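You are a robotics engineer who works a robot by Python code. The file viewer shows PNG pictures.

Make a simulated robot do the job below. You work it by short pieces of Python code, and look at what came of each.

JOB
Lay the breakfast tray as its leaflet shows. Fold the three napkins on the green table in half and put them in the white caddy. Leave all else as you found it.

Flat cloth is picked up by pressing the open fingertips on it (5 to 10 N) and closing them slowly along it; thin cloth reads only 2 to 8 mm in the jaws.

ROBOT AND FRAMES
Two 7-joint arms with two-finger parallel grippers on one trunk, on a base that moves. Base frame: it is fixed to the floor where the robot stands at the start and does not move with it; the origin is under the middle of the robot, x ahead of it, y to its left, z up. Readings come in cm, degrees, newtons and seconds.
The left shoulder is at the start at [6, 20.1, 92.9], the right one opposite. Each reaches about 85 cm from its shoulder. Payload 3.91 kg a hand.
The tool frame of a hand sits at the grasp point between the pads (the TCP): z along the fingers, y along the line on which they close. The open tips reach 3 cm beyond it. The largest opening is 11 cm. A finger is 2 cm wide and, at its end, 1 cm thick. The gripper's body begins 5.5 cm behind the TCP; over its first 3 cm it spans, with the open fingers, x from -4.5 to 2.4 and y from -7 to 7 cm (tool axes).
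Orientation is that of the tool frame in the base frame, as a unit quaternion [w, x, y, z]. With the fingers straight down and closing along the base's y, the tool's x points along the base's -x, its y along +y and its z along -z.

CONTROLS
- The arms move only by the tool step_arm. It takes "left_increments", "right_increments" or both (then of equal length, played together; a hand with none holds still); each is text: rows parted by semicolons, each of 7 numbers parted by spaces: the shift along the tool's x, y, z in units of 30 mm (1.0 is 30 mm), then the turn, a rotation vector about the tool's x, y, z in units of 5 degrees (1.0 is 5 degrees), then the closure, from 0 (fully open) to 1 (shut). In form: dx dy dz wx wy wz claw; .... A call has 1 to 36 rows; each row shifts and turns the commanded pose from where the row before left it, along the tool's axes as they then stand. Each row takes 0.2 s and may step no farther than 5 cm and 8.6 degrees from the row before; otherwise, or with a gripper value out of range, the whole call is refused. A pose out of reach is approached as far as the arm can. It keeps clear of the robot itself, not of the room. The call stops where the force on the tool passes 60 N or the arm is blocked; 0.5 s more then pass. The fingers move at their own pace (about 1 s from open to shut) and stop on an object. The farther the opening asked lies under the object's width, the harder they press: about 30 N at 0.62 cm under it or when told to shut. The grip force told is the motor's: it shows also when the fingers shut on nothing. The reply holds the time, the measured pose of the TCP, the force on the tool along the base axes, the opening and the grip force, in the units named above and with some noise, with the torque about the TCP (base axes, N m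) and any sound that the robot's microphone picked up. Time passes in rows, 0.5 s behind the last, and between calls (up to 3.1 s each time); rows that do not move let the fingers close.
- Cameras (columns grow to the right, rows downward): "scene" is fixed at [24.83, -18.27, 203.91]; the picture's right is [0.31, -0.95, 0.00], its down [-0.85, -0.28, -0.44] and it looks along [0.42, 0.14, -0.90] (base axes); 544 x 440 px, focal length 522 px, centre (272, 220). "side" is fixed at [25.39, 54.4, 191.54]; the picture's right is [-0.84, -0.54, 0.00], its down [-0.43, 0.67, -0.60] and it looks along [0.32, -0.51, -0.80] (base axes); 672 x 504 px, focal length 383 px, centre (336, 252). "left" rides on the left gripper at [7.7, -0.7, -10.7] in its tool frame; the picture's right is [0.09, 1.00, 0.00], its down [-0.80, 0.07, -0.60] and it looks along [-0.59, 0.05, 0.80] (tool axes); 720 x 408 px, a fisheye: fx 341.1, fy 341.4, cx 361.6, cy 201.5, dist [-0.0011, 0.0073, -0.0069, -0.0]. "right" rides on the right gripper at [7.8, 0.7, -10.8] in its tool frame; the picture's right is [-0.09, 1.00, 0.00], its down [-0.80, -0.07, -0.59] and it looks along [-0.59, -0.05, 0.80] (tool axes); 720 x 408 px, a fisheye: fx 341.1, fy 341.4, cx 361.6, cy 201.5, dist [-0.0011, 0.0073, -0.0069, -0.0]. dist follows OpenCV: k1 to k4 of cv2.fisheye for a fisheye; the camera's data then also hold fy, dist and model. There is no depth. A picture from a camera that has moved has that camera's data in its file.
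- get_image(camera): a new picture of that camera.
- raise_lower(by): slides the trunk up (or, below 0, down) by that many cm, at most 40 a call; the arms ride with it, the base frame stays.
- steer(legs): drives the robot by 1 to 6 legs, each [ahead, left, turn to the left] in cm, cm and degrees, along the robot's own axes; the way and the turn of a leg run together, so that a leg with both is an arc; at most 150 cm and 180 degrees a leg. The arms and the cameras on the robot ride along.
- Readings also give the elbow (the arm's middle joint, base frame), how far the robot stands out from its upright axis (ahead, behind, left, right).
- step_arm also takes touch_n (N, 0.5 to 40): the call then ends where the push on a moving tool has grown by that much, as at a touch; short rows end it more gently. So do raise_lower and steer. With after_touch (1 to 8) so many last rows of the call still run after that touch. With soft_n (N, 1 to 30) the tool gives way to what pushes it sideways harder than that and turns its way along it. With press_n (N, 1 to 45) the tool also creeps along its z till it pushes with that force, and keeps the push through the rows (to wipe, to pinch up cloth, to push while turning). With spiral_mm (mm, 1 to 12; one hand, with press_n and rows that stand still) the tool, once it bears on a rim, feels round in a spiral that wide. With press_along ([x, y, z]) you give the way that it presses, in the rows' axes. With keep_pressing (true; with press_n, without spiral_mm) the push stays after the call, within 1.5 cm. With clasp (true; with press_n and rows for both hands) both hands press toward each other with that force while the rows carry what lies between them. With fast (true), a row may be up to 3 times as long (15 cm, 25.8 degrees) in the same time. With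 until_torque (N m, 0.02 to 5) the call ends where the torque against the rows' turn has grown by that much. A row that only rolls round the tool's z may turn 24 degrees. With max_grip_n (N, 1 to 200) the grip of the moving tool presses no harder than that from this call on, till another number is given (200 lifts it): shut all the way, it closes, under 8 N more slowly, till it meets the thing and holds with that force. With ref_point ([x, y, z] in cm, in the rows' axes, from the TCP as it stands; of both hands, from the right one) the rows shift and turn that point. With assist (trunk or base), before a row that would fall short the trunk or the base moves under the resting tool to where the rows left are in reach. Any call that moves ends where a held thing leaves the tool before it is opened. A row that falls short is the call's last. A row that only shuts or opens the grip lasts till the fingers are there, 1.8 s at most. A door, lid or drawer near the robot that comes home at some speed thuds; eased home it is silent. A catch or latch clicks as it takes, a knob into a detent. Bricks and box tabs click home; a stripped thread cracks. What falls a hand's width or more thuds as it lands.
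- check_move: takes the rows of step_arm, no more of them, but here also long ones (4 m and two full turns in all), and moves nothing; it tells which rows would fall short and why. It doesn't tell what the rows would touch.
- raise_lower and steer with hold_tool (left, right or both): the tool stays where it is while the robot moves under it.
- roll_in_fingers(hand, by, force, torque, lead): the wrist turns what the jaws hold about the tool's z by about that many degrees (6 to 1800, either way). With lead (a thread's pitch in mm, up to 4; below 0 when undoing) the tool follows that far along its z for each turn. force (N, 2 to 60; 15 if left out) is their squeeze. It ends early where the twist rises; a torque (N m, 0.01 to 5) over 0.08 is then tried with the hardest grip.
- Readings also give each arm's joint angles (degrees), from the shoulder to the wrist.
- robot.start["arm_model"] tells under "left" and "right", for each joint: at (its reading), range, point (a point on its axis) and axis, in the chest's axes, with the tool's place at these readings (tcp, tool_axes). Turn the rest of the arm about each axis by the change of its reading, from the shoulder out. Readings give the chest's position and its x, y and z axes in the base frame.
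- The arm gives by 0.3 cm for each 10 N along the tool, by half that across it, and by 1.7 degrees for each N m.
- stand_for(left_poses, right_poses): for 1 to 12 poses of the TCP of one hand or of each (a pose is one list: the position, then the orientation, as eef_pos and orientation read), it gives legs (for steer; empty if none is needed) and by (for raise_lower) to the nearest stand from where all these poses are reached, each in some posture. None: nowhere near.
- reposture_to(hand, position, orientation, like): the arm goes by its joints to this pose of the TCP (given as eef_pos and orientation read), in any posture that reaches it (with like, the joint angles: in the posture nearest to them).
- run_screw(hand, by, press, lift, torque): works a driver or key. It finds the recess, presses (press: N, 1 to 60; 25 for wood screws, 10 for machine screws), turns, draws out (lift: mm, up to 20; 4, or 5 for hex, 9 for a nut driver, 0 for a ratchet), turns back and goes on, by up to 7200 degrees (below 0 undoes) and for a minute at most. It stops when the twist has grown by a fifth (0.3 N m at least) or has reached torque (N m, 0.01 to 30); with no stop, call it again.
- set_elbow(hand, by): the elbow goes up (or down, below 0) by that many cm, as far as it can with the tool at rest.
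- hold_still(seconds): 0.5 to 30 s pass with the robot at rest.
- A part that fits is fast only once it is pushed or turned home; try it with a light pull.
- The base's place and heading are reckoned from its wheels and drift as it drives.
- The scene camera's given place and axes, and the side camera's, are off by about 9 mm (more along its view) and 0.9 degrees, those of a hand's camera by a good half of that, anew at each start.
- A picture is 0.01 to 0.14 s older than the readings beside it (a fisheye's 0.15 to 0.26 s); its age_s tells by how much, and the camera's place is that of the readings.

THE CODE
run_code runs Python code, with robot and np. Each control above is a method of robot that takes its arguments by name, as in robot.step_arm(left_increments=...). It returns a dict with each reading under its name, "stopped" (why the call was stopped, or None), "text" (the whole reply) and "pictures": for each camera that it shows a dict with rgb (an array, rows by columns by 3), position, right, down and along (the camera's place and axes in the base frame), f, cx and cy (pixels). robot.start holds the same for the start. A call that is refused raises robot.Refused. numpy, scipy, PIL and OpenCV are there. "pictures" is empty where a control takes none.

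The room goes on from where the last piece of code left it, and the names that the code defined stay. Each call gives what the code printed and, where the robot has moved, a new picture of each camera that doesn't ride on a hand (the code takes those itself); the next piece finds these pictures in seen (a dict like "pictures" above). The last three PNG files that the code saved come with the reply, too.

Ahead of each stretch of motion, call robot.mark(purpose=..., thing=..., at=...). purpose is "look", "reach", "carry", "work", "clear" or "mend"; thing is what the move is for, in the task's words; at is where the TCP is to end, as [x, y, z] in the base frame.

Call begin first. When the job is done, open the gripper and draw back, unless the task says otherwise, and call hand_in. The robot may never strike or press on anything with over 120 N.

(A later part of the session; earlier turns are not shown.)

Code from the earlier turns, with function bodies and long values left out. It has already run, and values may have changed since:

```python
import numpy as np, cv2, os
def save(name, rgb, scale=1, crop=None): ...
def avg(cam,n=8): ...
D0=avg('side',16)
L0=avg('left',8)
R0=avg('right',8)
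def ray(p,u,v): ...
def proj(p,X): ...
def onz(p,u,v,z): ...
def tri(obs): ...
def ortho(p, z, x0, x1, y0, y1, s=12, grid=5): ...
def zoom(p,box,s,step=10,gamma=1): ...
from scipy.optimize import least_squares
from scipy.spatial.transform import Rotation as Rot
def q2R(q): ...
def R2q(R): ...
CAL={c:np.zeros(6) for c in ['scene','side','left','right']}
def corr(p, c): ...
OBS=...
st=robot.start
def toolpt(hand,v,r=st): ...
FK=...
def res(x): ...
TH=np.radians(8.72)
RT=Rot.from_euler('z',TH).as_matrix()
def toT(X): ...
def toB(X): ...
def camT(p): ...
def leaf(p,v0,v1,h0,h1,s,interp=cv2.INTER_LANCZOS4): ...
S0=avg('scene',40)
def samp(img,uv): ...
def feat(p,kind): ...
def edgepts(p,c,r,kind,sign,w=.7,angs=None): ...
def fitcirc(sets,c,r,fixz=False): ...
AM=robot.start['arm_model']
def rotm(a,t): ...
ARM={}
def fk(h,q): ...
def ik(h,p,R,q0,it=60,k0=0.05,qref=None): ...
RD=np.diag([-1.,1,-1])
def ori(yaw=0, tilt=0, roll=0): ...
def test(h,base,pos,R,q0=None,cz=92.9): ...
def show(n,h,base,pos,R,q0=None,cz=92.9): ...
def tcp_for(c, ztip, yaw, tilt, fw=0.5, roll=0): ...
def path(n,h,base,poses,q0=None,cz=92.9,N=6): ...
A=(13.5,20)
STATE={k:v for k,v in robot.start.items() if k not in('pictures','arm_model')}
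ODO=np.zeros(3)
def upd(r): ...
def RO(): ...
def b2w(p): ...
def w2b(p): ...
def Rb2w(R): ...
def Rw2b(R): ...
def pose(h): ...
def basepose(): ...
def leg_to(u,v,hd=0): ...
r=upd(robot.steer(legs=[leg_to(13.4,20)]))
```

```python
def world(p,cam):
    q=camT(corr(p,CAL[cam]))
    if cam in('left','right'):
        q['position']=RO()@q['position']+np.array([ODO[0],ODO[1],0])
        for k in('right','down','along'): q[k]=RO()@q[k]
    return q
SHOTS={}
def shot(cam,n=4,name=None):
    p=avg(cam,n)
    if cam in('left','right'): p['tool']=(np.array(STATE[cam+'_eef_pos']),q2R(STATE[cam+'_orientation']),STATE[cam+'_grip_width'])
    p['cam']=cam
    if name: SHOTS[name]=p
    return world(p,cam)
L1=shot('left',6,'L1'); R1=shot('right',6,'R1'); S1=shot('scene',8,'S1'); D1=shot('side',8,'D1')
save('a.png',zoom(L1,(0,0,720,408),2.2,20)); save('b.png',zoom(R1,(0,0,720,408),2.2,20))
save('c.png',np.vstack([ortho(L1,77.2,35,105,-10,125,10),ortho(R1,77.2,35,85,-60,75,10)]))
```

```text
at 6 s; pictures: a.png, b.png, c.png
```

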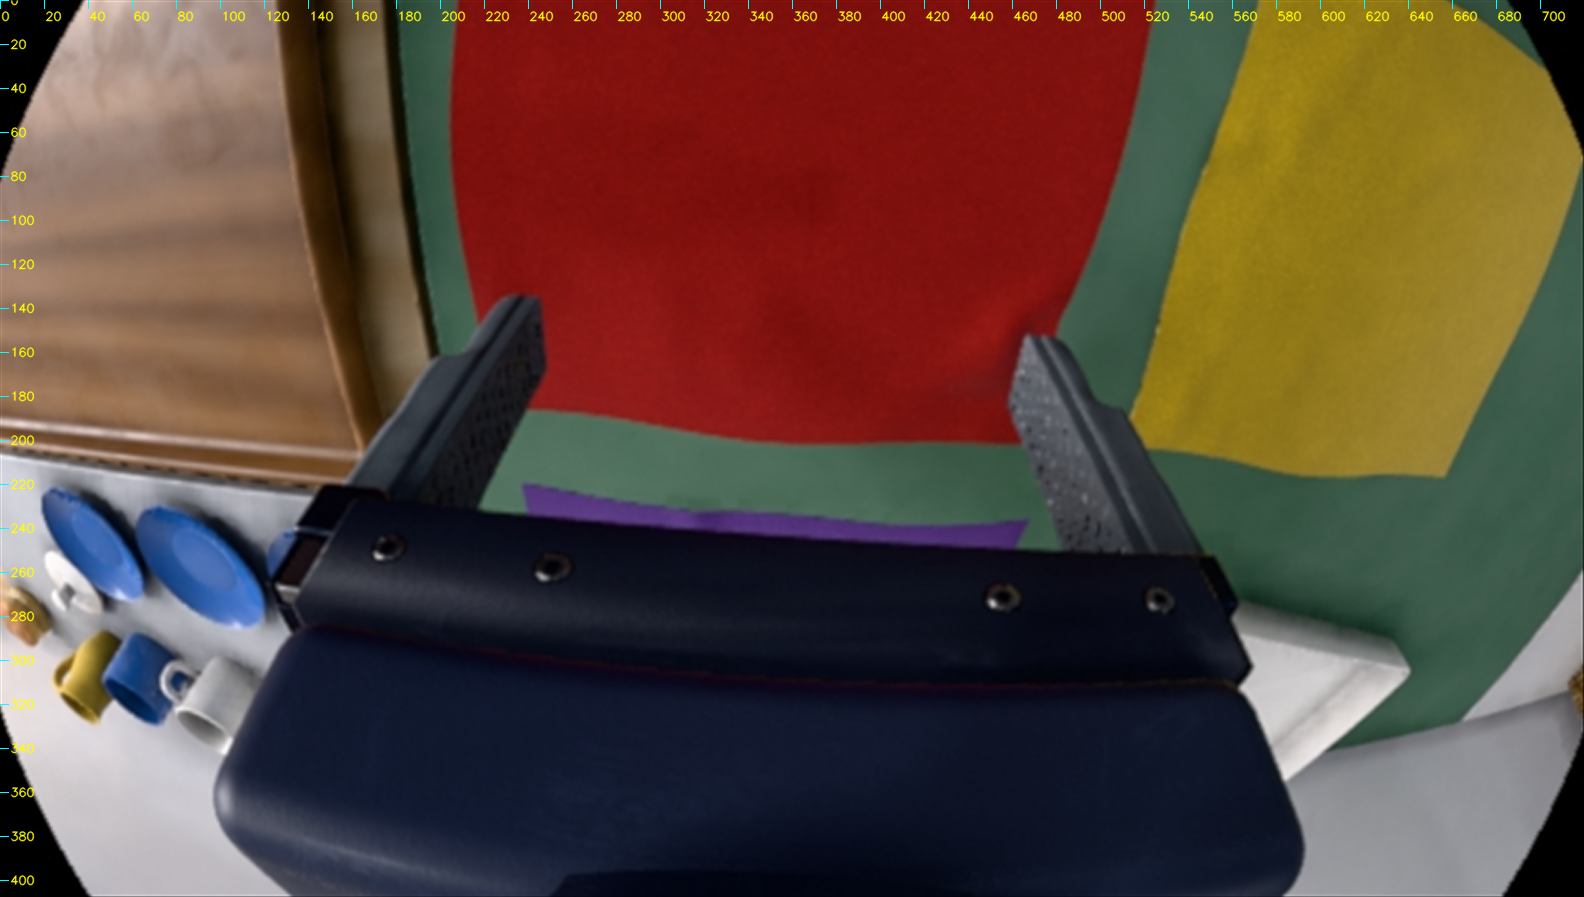

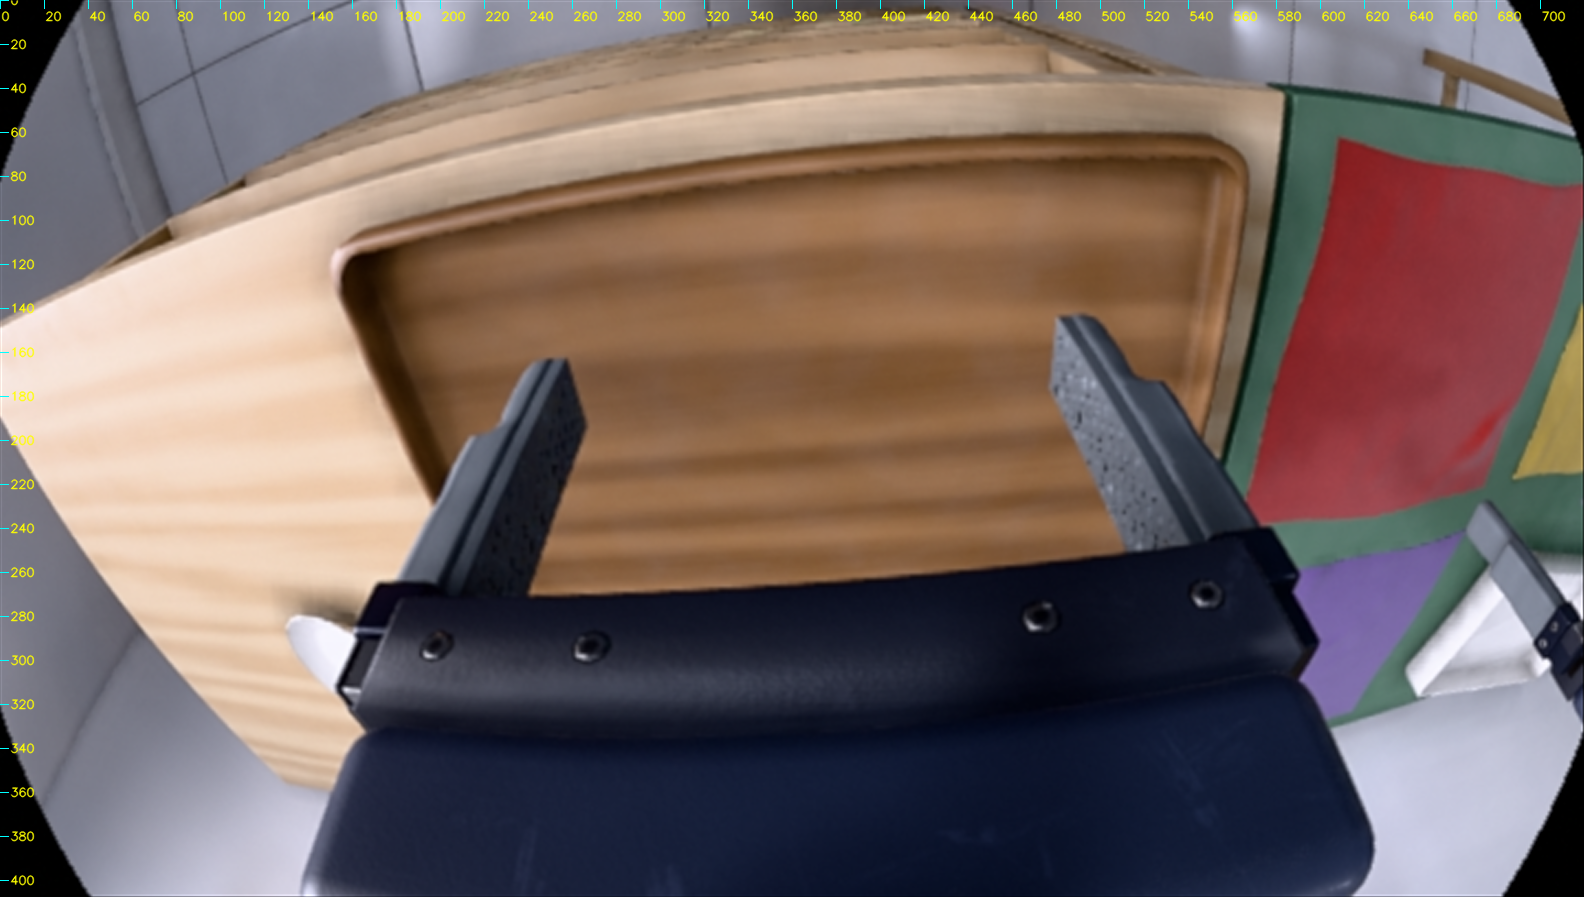

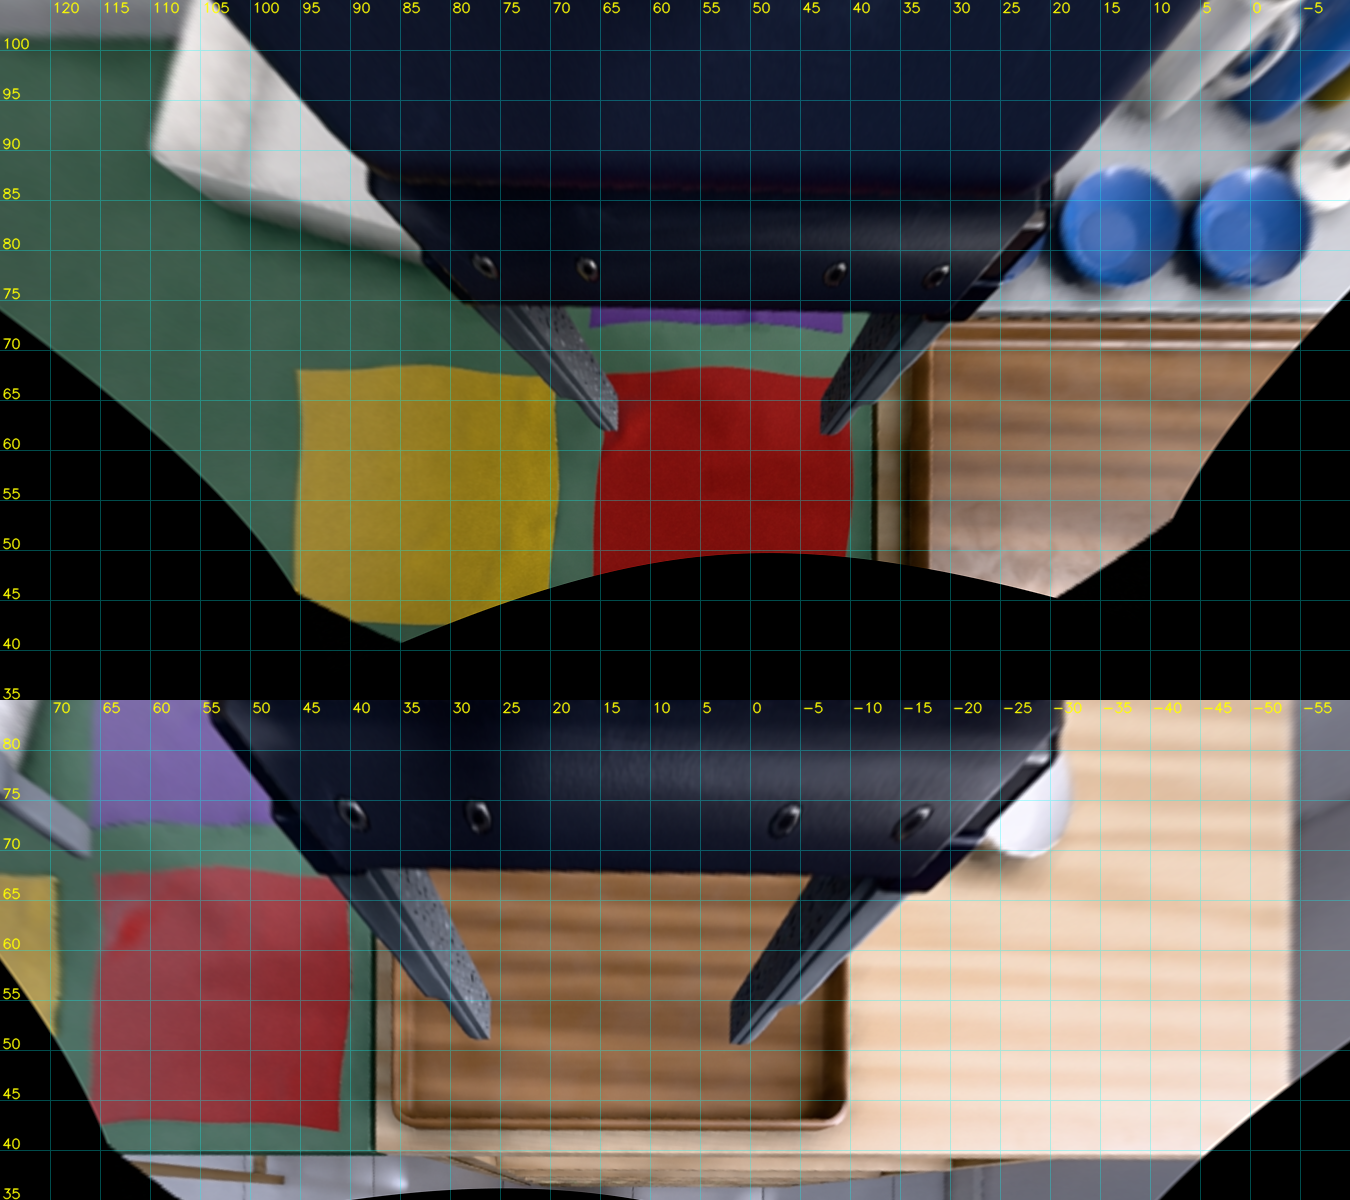

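```python
SHOTS.update({'S':dict(S0,cam='scene'),'D':dict(D0,cam='side'),'L':dict(L0,cam='left',tool=(np.array(st['left_eef_pos']),q2R(st['left_orientation']),11)),'R':dict(R0,cam='right',tool=(np.array(st['right_eef_pos']),q2R(st['right_orientation']),11))})
STANCE={'L':0,'R':0,'L1':1,'R1':1}
OBS['pFR'][1]['L1']=(237.7,219.8); OBS['gFR'][1]['R1']=(587,41); OBS['rFR'][1]['R1']=(608.5,62.3); OBS['rBR'][1]['R1']=(566,236.5)
OBS['pFL']=('c',{'L':(623.3,253),'L1':(467.5,236.3)})
OBS['yBR']=('c',{'L':(652.7,225.8),'R1':(687.5,217.5)})
OBS['rBL']=('c',{'L':(633,228.7),'R1':(675,221)})
OBS['tblBR'][1]['R1']=(128,355.5)
CAMS=['scene','side','left','right']
def shotcam(k,cal,odos):
    p=SHOTS[k]; q=camT(corr(p,cal[p['cam']]))
    s=STANCE.get(k,0)
    if s:
        o=odos[s-1]; Rz=Rot.from_euler('z',o[2],degrees=True).as_matrix()
        q['position']=Rz@q['position']+np.array([o[0],o[1],0])
        for a in('right','down','along'): q[a]=Rz@q[a]
    return q
EXTRA=[]
def bundle(verbose=True):
    global ODOS,PT,ZT
    names=list(OBS); ns=max(STANCE.values())
    used=set(k for n in names for k in OBS[n][1])|{'L','R','D'}|set(e[0] for e in EXTRA)
    od0=np.zeros((ns,3))
    X0=[tri([(shotcam(k,CAL,od0),*uv) for k,uv in OBS[n][1].items()])[0] for n in names]
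    n0=29+3*ns
    def res(x):
        cal={c:x[6*i:6*i+6] for i,c in enumerate(CAMS)}; od=x[29:n0].reshape(-1,3)
        cs={k:shotcam(k,cal,od) for k in used}
        zt,zg,a,b,c=x[24:29]; r=[]
        for i in range(4): r+=list(x[6*i:6*i+6]/(np.array([.5,.5,.9,.55,.55,.55])*(1 if i<2 else .6)))
        r+=[(a-.95)/.1,(b-5.5)/.1,(c-3)/.1,(zg-zt)/.5]; r+=list(od.ravel()/.8)
        for j,n in enumerate(names):
            X=x[n0+3*j:n0+3*j+3]; t,o=OBS[n]
            for k,uv in o.items(): r+=list((proj(cs[k],X)-uv)/(0.5 if k[0] in 'SD' else .8))
            if t: r.append((X[2]-{'t':zt,'m':zt+.25,'g':zg,'c':zg+.15}[t])/.08)
        for k,h,s,uv in FK: r+=list((proj(cs[k],toT(toolpt(h,(a*s[0],b*s[1],c))))-uv)/1.2)
        r+=list((proj(cs['R'],toT(toolpt('left',(0,-6.2,3))))-(670.5,234.5))/2.5)
        r+=list((proj(cs['D'],toT(toolpt('right',(0,6.2,3))))-(418,335.3))/1)
        return np.array(r)
    x0=np.concatenate([np.concatenate([CAL[c] for c in CAMS]),[77.2,77.1,.95,5.5,3],od0.ravel()]+X0)
    sol=least_squares(res,x0,loss='soft_l1',f_scale=2); x=sol.x
    sd=np.sqrt(np.diag(np.linalg.inv(sol.jac.T@sol.jac)))
    for i,c in enumerate(CAMS): CAL[c]=x[6*i:6*i+6].copy()
    ODOS=x[29:n0].reshape(-1,3); ZT=x[24]; PT={n:x[n0+3*j:n0+3*j+3] for j,n in enumerate(names)}
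    print('cost',round(sol.cost,1),'dof',len(sol.fun)-len(x),'max',abs(sol.fun).max().round(1)); print(x[:24].reshape(4,6).round(2),x[24:29].round(2),sd[24].round(2),'odo',ODOS.round(2))
    if verbose:
        for n in names:
            print(n,PT[n].round(2),{k:tuple((proj(shotcam(k,CAL,ODOS),PT[n])-uv).round(1).tolist()) for k,uv in OBS[n][1].items()})
bundle(); ODO[:]=ODOS[-1]

from scipy.spatial.transform import Slerp
GRIP={'left':0.,'right':0.}
def plan(h,wps,v=3.6,w=7.0,acc=1.0,vend=0.5,blend=4.,start=None,tail=0):
    # wps: list of (pos,R[,width]); a width takes effect from the start of the stretch that leads to it
    p0,R0=pose(h) if start is None else start
    Ps=[p0]+[np.array(a[0],float) for a in wps]; Rs=[R0]+[a[1] for a in wps]; n=len(wps)
    for i in range(1,n+1):
        if Rs[i] is None: Rs[i]=Rs[i-1]
    dR=[Rot.from_matrix(Rs[i+1]@Rs[i].T).as_rotvec() for i in range(n)]
    Ls=[max(np.linalg.norm(Ps[i+1]-Ps[i]),np.degrees(np.linalg.norm(dR[i]))*v/w,1e-3) for i in range(n)]
    cs=np.concatenate([[0],np.cumsum(Ls)])
    bl=[0]+[min(blend,Ls[i-1]*.5,Ls[i]*.5) for i in range(1,n)]+[0]
    def ramp(s,i):
        # smoothed max(0,s-cs[i])
        x=s-cs[i]; b=bl[i]
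        if b>0 and abs(x)<b: return (x+b)**2/(4*b)
        return max(0,x)
    def at(s):
        p=Ps[0].copy(); R=Rs[0]
        for i in range(n):
            f=(ramp(s,i)-ramp(s,i+1))/Ls[i]; p=p+f*(Ps[i+1]-Ps[i]); R=Rot.from_rotvec(dR[i]*f).as_matrix()@R
        return p,R
    g=np.linspace(0,cs[-1],600); sp=np.minimum(v,np.minimum(np.sqrt(.25+2*acc*g),np.sqrt(vend**2+2*acc*.6*(cs[-1]-g))))
    T=np.concatenate([[0],np.cumsum(np.diff(g)/(.5*(sp[1:]+sp[:-1])))]); N=max(1,int(np.ceil(T[-1]-1e-6)))
    ss=np.interp(np.linspace(0,T[-1],N+1)[1:],T,g)
    out=[]; c=GRIP[h]
    for s in ss:
        i=min(n-1,np.searchsorted(cs,s)-1)
        for a in wps[:i+1]:
            if len(a)>2 and a[2] is not None: c=float(np.clip(1-a[2]/11,0,1))
        out.append((*at(s),c))
    out+= [out[-1]]*tail
    return out
def rows(h,tr,start=None):
    p,R=pose(h) if start is None else start; o=[]
    for p1,R1,c in tr:
        d=R.T@(p1-p)/3; w=np.degrees(Rot.from_matrix(R.T@R1).as_rotvec())/5
        o.append(' '.join('%.4f'%a for a in (*d,*w,c))); p,R=p1,R1
    return '; '.join(o)
def ypr(R):
    z=R[:,2]; return np.degrees(np.arctan2(z[1],z[0])).round(1),np.degrees(np.arccos(np.clip(-z[2],-1,1))).round(1)
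def brief(r,hs=('right',)):
    for h in hs:
        p,R=pose(h); print(h,'t',r.get('clock'),'pos',p.round(2),'yaw/tilt',*ypr(R),'y',R[:,1].round(3),'F',r[h+'_force'],'M',r[h+'_wrist_torque'],'w',r[h+'_grip_width'],'gf',r[h+'_grasp_force'],'q',r[h+'_joint angles'],'chest z',r['chest position'][2])
    keys=set(k for k in robot.start); 
    ex=[l for l in r['text'].split('\n') if l.split(':')[0] not in keys]
    if ex or r['stopped']: print('  >>',r['stopped'],'|',ex)
def run(h,tr,**kw):
    r=None
    while tr:
        k=len(tr) if len(tr)<=36 else int(np.ceil(len(tr)/np.ceil(len(tr)/36)))
        r=upd(robot.step_arm(**{h+'_increments':rows(h,tr[:k])},**kw)); GRIP[h]=tr[k-1][2]; tr=tr[k:]
        brief(r,(h,))
        if r['stopped']: break
    return r
def check(h,tr):
    t=tr if len(tr)<=36 else [tr[int(i)] for i in np.linspace(0,len(tr)-1,36).round()]
    r=robot.check_move(**{h+'_increments':rows(h,t)}); print(len(tr),'rows:',r['text']); return r
def mark(purpose,thing,p): robot.mark(purpose=purpose,thing=thing,at=[float(a) for a in w2b(p).round(1)])
pg,Rg=tcp_for((93.9,1.5),81.3,-20,48,.7)
pre=pg-8*Rg[:,2]
tr=plan('right',[(pre,Rg,7.6),(pg,Rg)]); check('right',tr); print(pg,pre)
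```

```text
cost 32.0 dof 82 max 3.5
[[-0.72 -0.11  1.33 -0.38 -0.81  0.54]
 [-0.21 -0.28 -0.17 -0.26 -0.09 -0.29]
 [ 0.41  0.16 -1.06  0.18 -0.13 -0.15]
 [-0.38 -0.4  -0.76  0.06 -0.2   0.39]] [77.47 77.39  0.92  5.45  2.99] 0.31 odo [[ 0.16 -0.41  0.25]]
tblFR [ 39.41 -53.    77.44] {'S': (-0.3, -0.0), 'D': (0.1, -0.2), 'R': (-0.5, 0.5)}
tblBR [ 99.32 -53.14  77.48] {'S': (0.2, 0.1), 'D': (0.4, 0.0), 'L': (0.3, 0.5), 'R1': (0.8, -0.4)}
matFL [73.   35.09 77.74] {'S': (0.4, 0.1), 'D': (-0.1, 0.3)}
matBR [ 97.87 -21.07  77.72] {'S': (0.1, -0.2), 'D': (0.2, 0.3)}
gFR [39.64 37.64 77.35] {'S': (-0.4, -0.3), 'D': (0.2, -0.7), 'R': (-0.2, -0.3), 'R1': (0.4, -0.1)}
rFR [41.65 40.79 77.53] {'S': (0.0, 0.1), 'D': (-0.5, -0.2), 'R': (-0.1, 0.4), 'R1': (0.2, -0.7)}
rBR [66.85 40.2  77.54] {'S': (-0.1, 0.3), 'D': (0.2, 0.4), 'L': (0.5, -0.1), 'R': (0.2, -0.6), 'R1': (-2.7, 2.8)}
pFR [71.3  40.8  77.53] {'S': (-0.3, 0.2), 'D': (-0.2, -0.1), 'R': (-0.2, 0.6), 'L1': (-0.0, -0.3)}
pBR [96.67 40.01 77.56] {'S': (0.3, 0.1), 'D': (-0.2, 0.2), 'R': (-0.3, -0.4)}
pBL [97.07 65.05 77.54] {'S': (0.0, -0.0), 'D': (0.0, 0.0)}
knob [84.61 -3.68 81.54] {'S': (0.0, -0.2), 'D': (0.2, 0.1)}
sauc1 [79.16 28.76 78.7 ] {'S': (0.0, -0.2), 'D': (0.2, 0.1)}
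sauc2 [79.18 16.4  78.87] {'S': (0.1, -0.3), 'D': (0.2, 0.2)}
sauc3 [79.22  4.17 78.62] {'S': (0.1, -0.3), 'D': (0.3, 0.2)}
platerim [ 73.1  -23.21  79.34] {'S': (-0.0, -0.4), 'D': (0.1, 0.1), 'L': (-0.3, -0.4)}
cup1 [93.59 32.4  84.12] {'S': (-0.0, 0.2), 'D': (-0.2, -0.1)}
cup2 [95.66 21.79 84.23] {'S': (-0.1, 0.3), 'D': (-0.3, -0.2)}
cup3 [92.81 11.53 84.18] {'S': (-0.0, 0.1), 'D': (-0.1, -0.1)}
bowl [93.42  1.5  83.19] {'S': (-0.1, 0.4), 'D': (-0.4, -0.3)}
pFL [71.74 65.72 77.55] {'L': (-0.4, -0.1), 'L1': (0.2, 0.0)}
yBR [67.07 69.4  77.53] {'L': (-0.4, -0.1), 'R1': (0.6, 0.2)}
rBL [67.18 65.29 77.54] {'L': (0.1, 0.1), 'R1': (-0.1, -0.1)}
19 rows: every row is in reach
[92.46280171  2.0230974  83.30739182] [86.87618004  4.0564614  88.66043667]
at 6 s; pictures: scene, side
```

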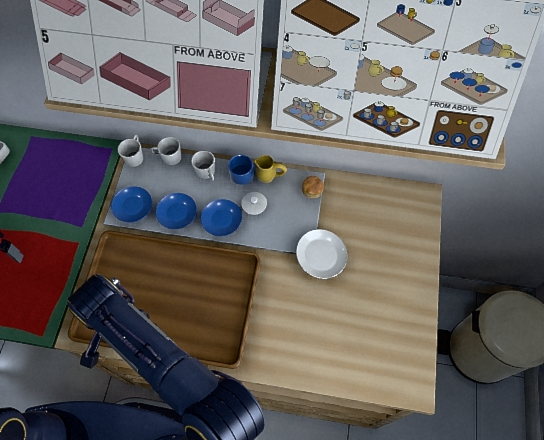

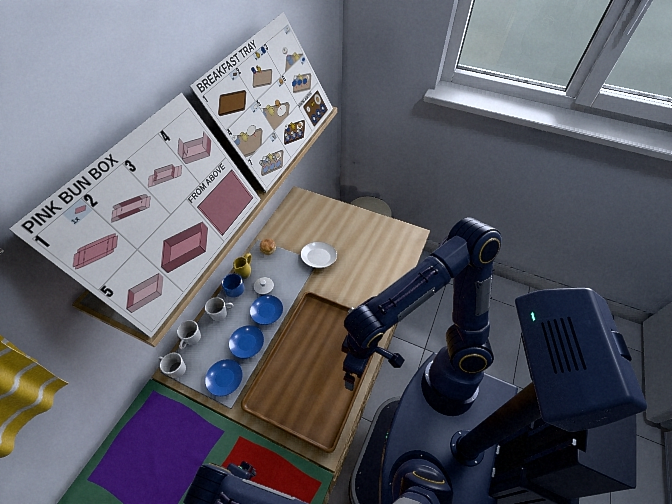

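```python
del OBS['rBR'][1]['R1']; bundle(False); ODO[:]=ODOS[-1]
pg,Rg=tcp_for((93.6,1.5),81.4,-20,48,.7); pre=pg-9*Rg[:,2]
mark('reach','sugar bowl',pg)
r=run('right',plan('right',[(pre,Rg,7.7)]))
R2=shot('right',6,'R2'); STANCE['R2']=1
save('a.png',zoom(R2,(0,0,720,408),2.2,20))
print(R2['position'])
```

```text
cost 21.8 dof 80 max 2.0
[[-0.72 -0.16  1.04 -0.34 -0.79  0.53]
 [-0.21 -0.32 -0.48 -0.25 -0.13 -0.28]
 [ 0.38  0.14 -1.08  0.1  -0.04 -0.21]
 [-0.38 -0.41 -0.74  0.06 -0.19  0.38]] [77.37 77.29  0.92  5.45  2.99] 0.31 odo [[ 0.17 -0.27  0.28]]
right t 10.7 pos [85.75  4.26 89.52] yaw/tilt -20.5 48.1 y [ 0.346  0.938 -0.005] F [0.1, 0.1, 0.0] M [0.0, 0.03, 0.02] w 7.71 gf 0.0 q [-14.1, 55.8, 6.0, 60.8, -74.3, 46.2, 73.7] chest z 92.88
  >> None | ["right joints allow a turn about the tool's z of: [100.0, -240.0]", 'stops so far: 1']
[72.77167747  9.49627265 90.61884277]
at 11 s; pictures: scene, side, a.png
```

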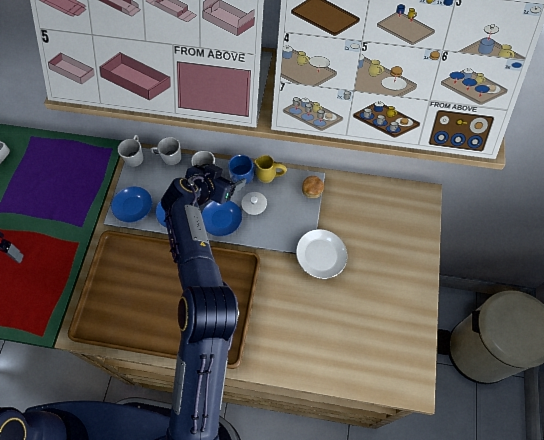

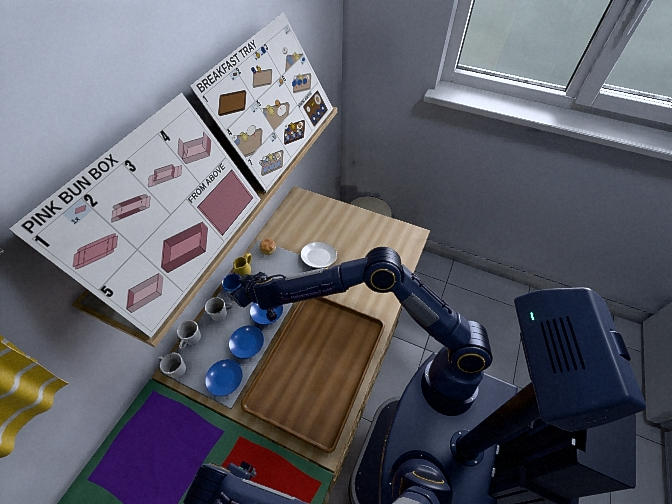

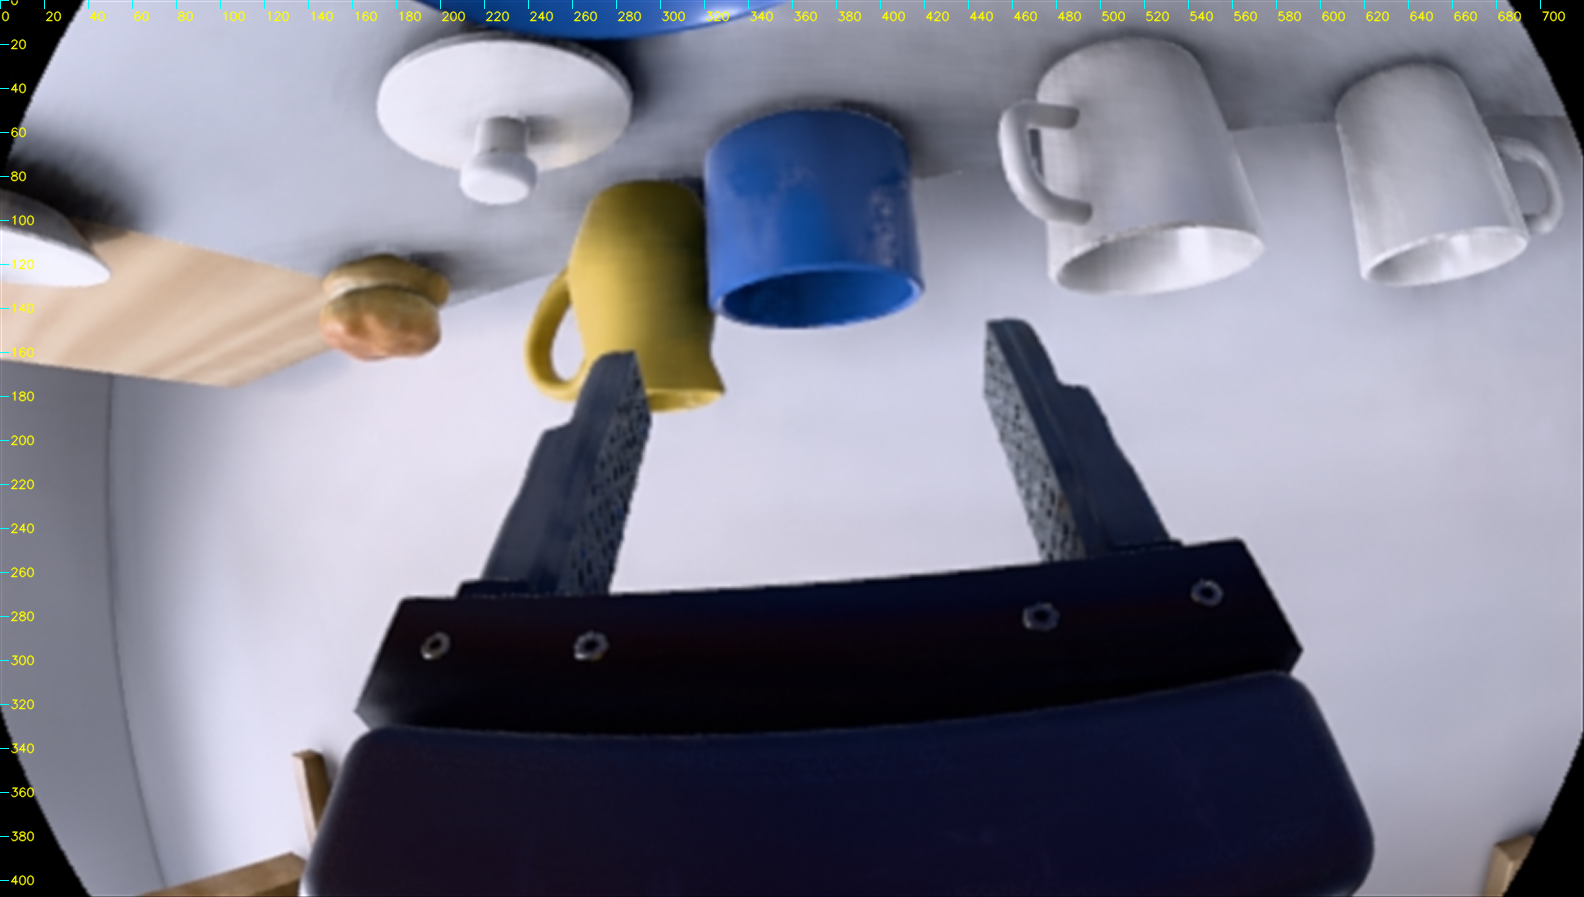

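```python
def circ(c,r,n=48,a0=0,a1=360):
    a=np.radians(np.linspace(a0,a1,n)); return np.stack([c[0]+r*np.cos(a),c[1]+r*np.sin(a),np.full(n,c[2])],-1)
def overlay(p,box,s,curves,step=20,gamma=1):
    im=zoom(p,box,s,step,gamma)
    for cu in curves:
        uv=(proj(p,cu)-np.array(box[:2]))*s
        for a in uv:
            if np.all(np.isfinite(a)) and abs(a).max()<1e4: cv2.circle(im,(int(round(a[0])),int(round(a[1]))),1,(255,0,0),-1)
    return im
OBS['tblBR'][1]['R2']=(106,175.5); OBS['knob'][1]['R2']=(226.3,82); OBS['bowl'][1]['R2']=(371,134.8); OBS['cup3'][1]['R2']=(526.5,118); OBS['cup2'][1]['R2']=(657,116.5)
bundle(); ODO[:]=ODOS[-1]
def W(k): return shotcam(k,CAL,ODOS)
R2=W('R2')
cv=[circ(PT['bowl'],3.25),circ([*PT['bowl'][:2],77.7],3.1),circ(PT['cup3'],3.1),circ(PT['cup2'],3.1),circ(PT['knob'],.8),circ([*PT['knob'][:2],78.9],3.45),circ([*PT['sauc3'][:2],79.6],5.4,90)]
save('a.png',overlay(R2,(130,0,440,200),5,cv)); save('b.png',overlay(R2,(430,0,720,160),5,cv))
```

```text
cost 26.0 dof 90 max 2.5
[[-1.07 -0.06  0.94 -0.3  -0.72  0.47]
 [-0.1  -0.31 -0.55 -0.22 -0.12 -0.3 ]
 [ 0.4   0.16 -1.34  0.03 -0.08 -0.21]
 [-0.4  -0.4  -1.01 -0.03 -0.15  0.36]] [77.83 77.64  0.94  5.53  2.97] 0.21 odo [[ 0.06 -0.21  0.18]]
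tblFR [ 39.34 -52.9   77.79] {'S': (-0.3, 0.0), 'D': (0.1, -0.1), 'R': (-0.7, 0.8)}
tblBR [ 99.29 -53.07  77.86] {'S': (0.2, 0.2), 'D': (0.4, -0.0), 'L': (0.1, 0.3), 'R1': (0.9, 0.2), 'R2': (0.2, -0.4)}
matFL [72.9  35.19 78.1 ] {'S': (0.3, 0.1), 'D': (-0.1, 0.3)}
matBR [ 97.83 -20.96  78.09] {'S': (0.1, -0.2), 'D': (0.1, 0.3)}
gFR [39.51 37.74 77.6 ] {'S': (-0.4, -0.1), 'D': (0.3, -0.6), 'R': (0.2, -0.2), 'R1': (0.1, 0.2)}
rFR [41.52 40.88 77.78] {'S': (0.0, 0.3), 'D': (-0.4, -0.1), 'R': (0.2, 0.4), 'R1': (-0.1, -0.3)}
rBR [66.84 40.24 77.79] {'S': (0.3, 0.1), 'D': (0.1, 0.1), 'L': (0.3, 0.2), 'R': (-0.1, -0.1)}
pFR [71.21 40.91 77.78] {'S': (-0.2, 0.3), 'D': (-0.2, -0.0), 'R': (-0.2, 0.6), 'L1': (-0.1, -0.2)}
pBR [96.62 40.14 77.82] {'S': (0.4, 0.1), 'D': (-0.2, 0.3), 'R': (-0.3, -0.4)}
pBL [97.01 65.18 77.79] {'S': (0.1, -0.1), 'D': (0.0, 0.1)}
knob [84.63 -3.5  81.93] {'S': (-0.1, -0.5), 'D': (-0.2, 0.2), 'R2': (-0.3, -0.1)}
sauc1 [79.07 28.86 79.05] {'S': (0.0, -0.2), 'D': (0.2, 0.1)}
sauc2 [79.08 16.51 79.25] {'S': (0.1, -0.3), 'D': (0.3, 0.2)}
sauc3 [79.13  4.28 79.01] {'S': (0.1, -0.3), 'D': (0.3, 0.2)}
platerim [ 73.04 -23.11  79.7 ] {'S': (0.0, -0.3), 'D': (0.0, 0.2), 'L': (-0.3, -0.3)}
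cup1 [93.48 32.52 84.49] {'S': (-0.0, 0.2), 'D': (-0.1, -0.1)}
cup2 [95.51 21.93 84.64] {'S': (-0.2, 0.3), 'D': (-0.2, -0.1), 'R2': (-0.1, 0.1)}
cup3 [92.65 11.68 84.69] {'S': (-0.2, 0.1), 'D': (-0.1, -0.1), 'R2': (-0.1, -0.0)}
bowl [93.07  1.57 84.1 ] {'S': (-0.2, 0.2), 'D': (0.1, -1.0), 'R2': (0.2, -0.1)}
pFL [71.66 65.88 77.8 ] {'L': (-0.2, -0.2), 'L1': (0.1, 0.1)}
yBR [66.95 69.52 77.78] {'L': (-0.3, -0.3), 'R1': (0.4, 0.3)}
rBL [67.05 65.41 77.79] {'L': (0.3, -0.1), 'R1': (-0.4, 0.1)}
at 11 s; pictures: a.png, b.png
```

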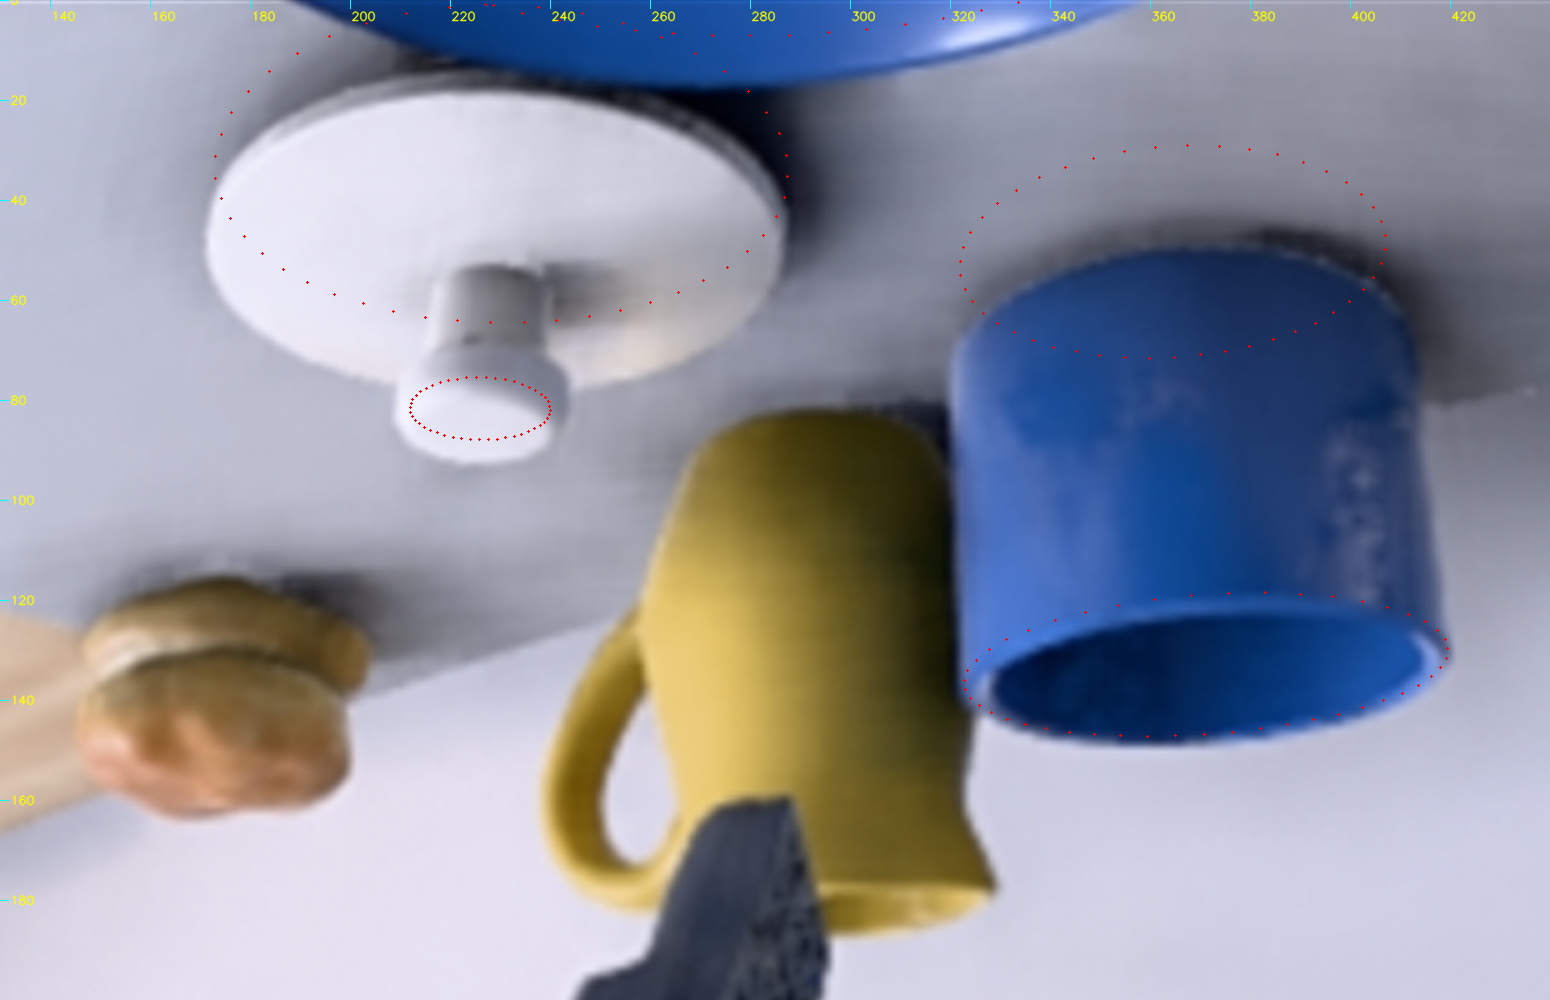

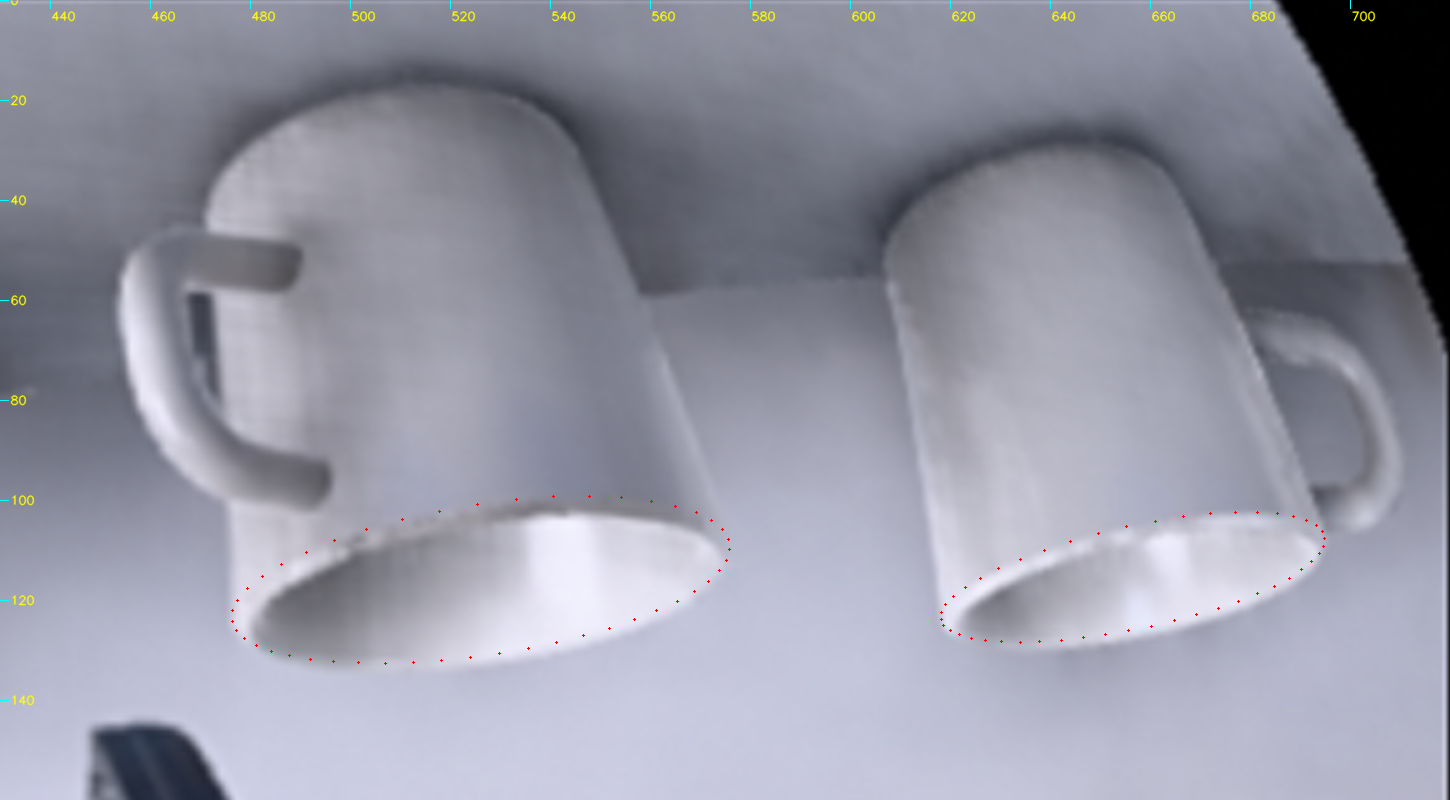

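```python
Sx,Dx=W('S'),W('D')
J,e=tri([(Sx,265.3,161.5),(Dx,239.7,261.8),(R2,296,182)]); print('jug mouth',J.round(2),e)
for n,a,b,c in [('spout',(254.3,160.5),(236,268.5),(329.3,177)),('handle out',(285.3,169.3),(249.5,254),(243,160))]:
    X,e=tri([(Sx,*a),(Dx,*b),(R2,*c)]); print(n,X.round(2),e)
def prof(p,c,uvs):
    o=[]
    for u,v in uvs:
        d=ray(p,u,v); t=np.dot(np.array(c[:2])-p['position'][:2],d[:2])/np.dot(d[:2],d[:2]); X=p['position']+t*d
        o.append((round(X[2],2),round(np.linalg.norm(X[:2]-c[:2]),2)))
    return np.array(o)
print(prof(R2,J,[(272,87),(264,103),(257.7,122),(261,143),(265.5,160),(325,143),(323,160),(317,90)]))
print(prof(R2,PT['bowl'],[(320.3,72),(321,100),(322.3,135),(413,72),(416,100),(420,130)]))
print(prof(R2,PT['knob'],[(217,58),(240.5,58),(209,80),(244,78),(171.3,48),(287.5,45)]))
print(prof(R2,PT['cup3'],[(471,42),(476,120),(546,32),(575,108)]))
for z in (78.1,78.5,79): print(z,'bowl foot',onz(R2,370,49.5,z).round(2),'jug foot',onz(R2,295,82,z).round(2),'cup foot',onz(R2,514,16.8,z).round(2))
cv=[circ(J,2.05),circ([*J[:2],82],2.6),circ([*J[:2],78.2],1.9),circ(PT['bowl'],3.27),circ([*PT['bowl'][:2],78.8],3.2)]
save('a.png',np.hstack([overlay(Sx,(220,145,295,195),10,cv,10),overlay(Dx,(205,248,280,298),10,cv,10)])); save('b.png',overlay(R2,(200,30,440,200),5,cv))
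```

```text
jug mouth [93.72 -5.12 86.39] [np.float64(0.04), np.float64(0.01), np.float64(0.04)]
spout [93.46 -2.19 86.44] [np.float64(0.08), np.float64(0.15), np.float64(0.16)]
handle out [ 93.74 -10.58  83.84] [np.float64(0.11), np.float64(0.15), np.float64(0.09)]
[[78.5   1.76]
 [79.94  2.39]
 [81.57  2.87]
 [83.28  2.6 ]
 [84.63  2.27]
 [83.47  2.4 ]
 [84.81  2.18]
 [78.89  1.93]]
[[79.25  3.25]
 [81.44  3.27]
 [83.98  3.27]
 [79.83  3.29]
 [81.98  3.25]
 [84.14  3.28]]
[[80.41  0.63]
 [80.36  0.74]
 [81.86  0.98]
 [81.68  1.02]
 [80.13  3.37]
 [79.63  3.46]]
[[79.03  2.49]
 [84.44  3.08]
 [79.4   2.52]
 [84.65  3.06]]
78.1 bowl foot [92.24  2.3  78.1 ] jug foot [93.71 -4.95 78.1 ] cup foot [91.84 12.33 78.1 ]
78.5 bowl foot [91.61  2.53 78.5 ] jug foot [93.03 -4.49 78.5 ] cup foot [91.23 12.24 78.5 ]
79 bowl foot [90.82  2.82 79.  ] jug foot [92.19 -3.91 79.  ] cup foot [90.45 12.13 79.  ]
at 11 s; pictures: a.png, b.png
```

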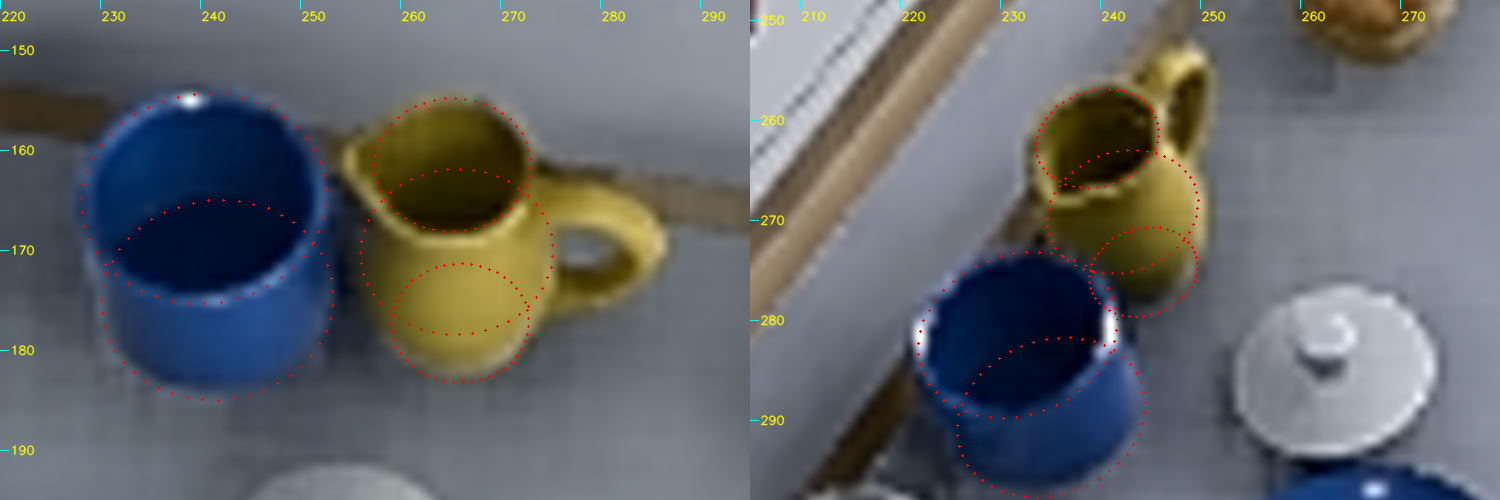

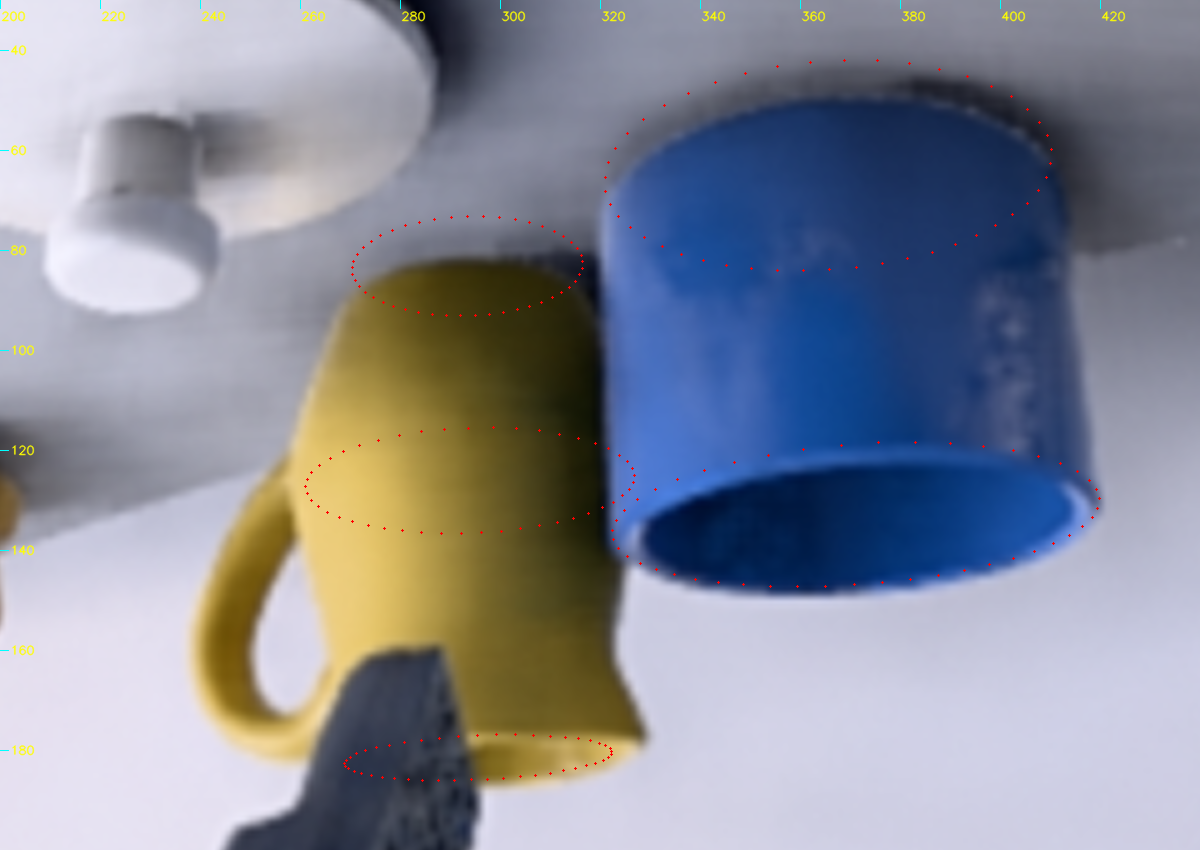

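```python
def onu(p,u,v,U,ax=0):
    d=ray(p,u,v); return p['position']+d*(U-p['position'][ax])/d[ax]
for uv in [(210,138),(250,124),(425,80),(570,58),(600,55.5),(700,52.5)]: print(uv,onu(R2,*uv,97.83).round(2))
for uv in [(45,101),(100,112),(140,121)]: print(uv,onu(R2,*uv,-20.96,1).round(2))
print(tri([(Sx,103.3,223.7),(Dx,230.4,408)]),tri([(Sx,324.6,172.7),(Dx,257.5,239.5)]))
save('a.png',np.vstack([zoom(R2,(0,70,260,190),6),zoom(W('L1'),(0,190,260,290),6)]))
save('b.png',np.hstack([zoom(Sx,(285,215,360,290),10),zoom(Dx,(280,220,355,295),10)]))
save('c.png',np.hstack([zoom(W('L'),(25,235,125,335),7.5),zoom(W('R1'),(110,260,210,360),7.5)]))
```

```text
(210, 138) [ 97.83 -19.89  78.86]
(250, 124) [ 97.83 -13.54  78.73]
(425, 80) [97.83  4.79 78.72]
(570, 58) [97.83 16.84 78.67]
(600, 55.5) [97.83 19.5  78.68]
(700, 52.5) [97.83 30.   78.71]
(45, 101) [ 78.39 -20.96  78.88]
(100, 112) [ 84.21 -20.96  78.68]
(140, 121) [ 88.88 -20.96  78.58]
(array([72.80196328, 35.14796411, 78.3908618 ]), [np.float64(0.02), np.float64(0.02)]) (array([ 97.75124498, -20.93437869,  78.2870559 ]), [np.float64(0.09), np.float64(0.09)])
at 11 s; pictures: a.png, b.png, c.png
```

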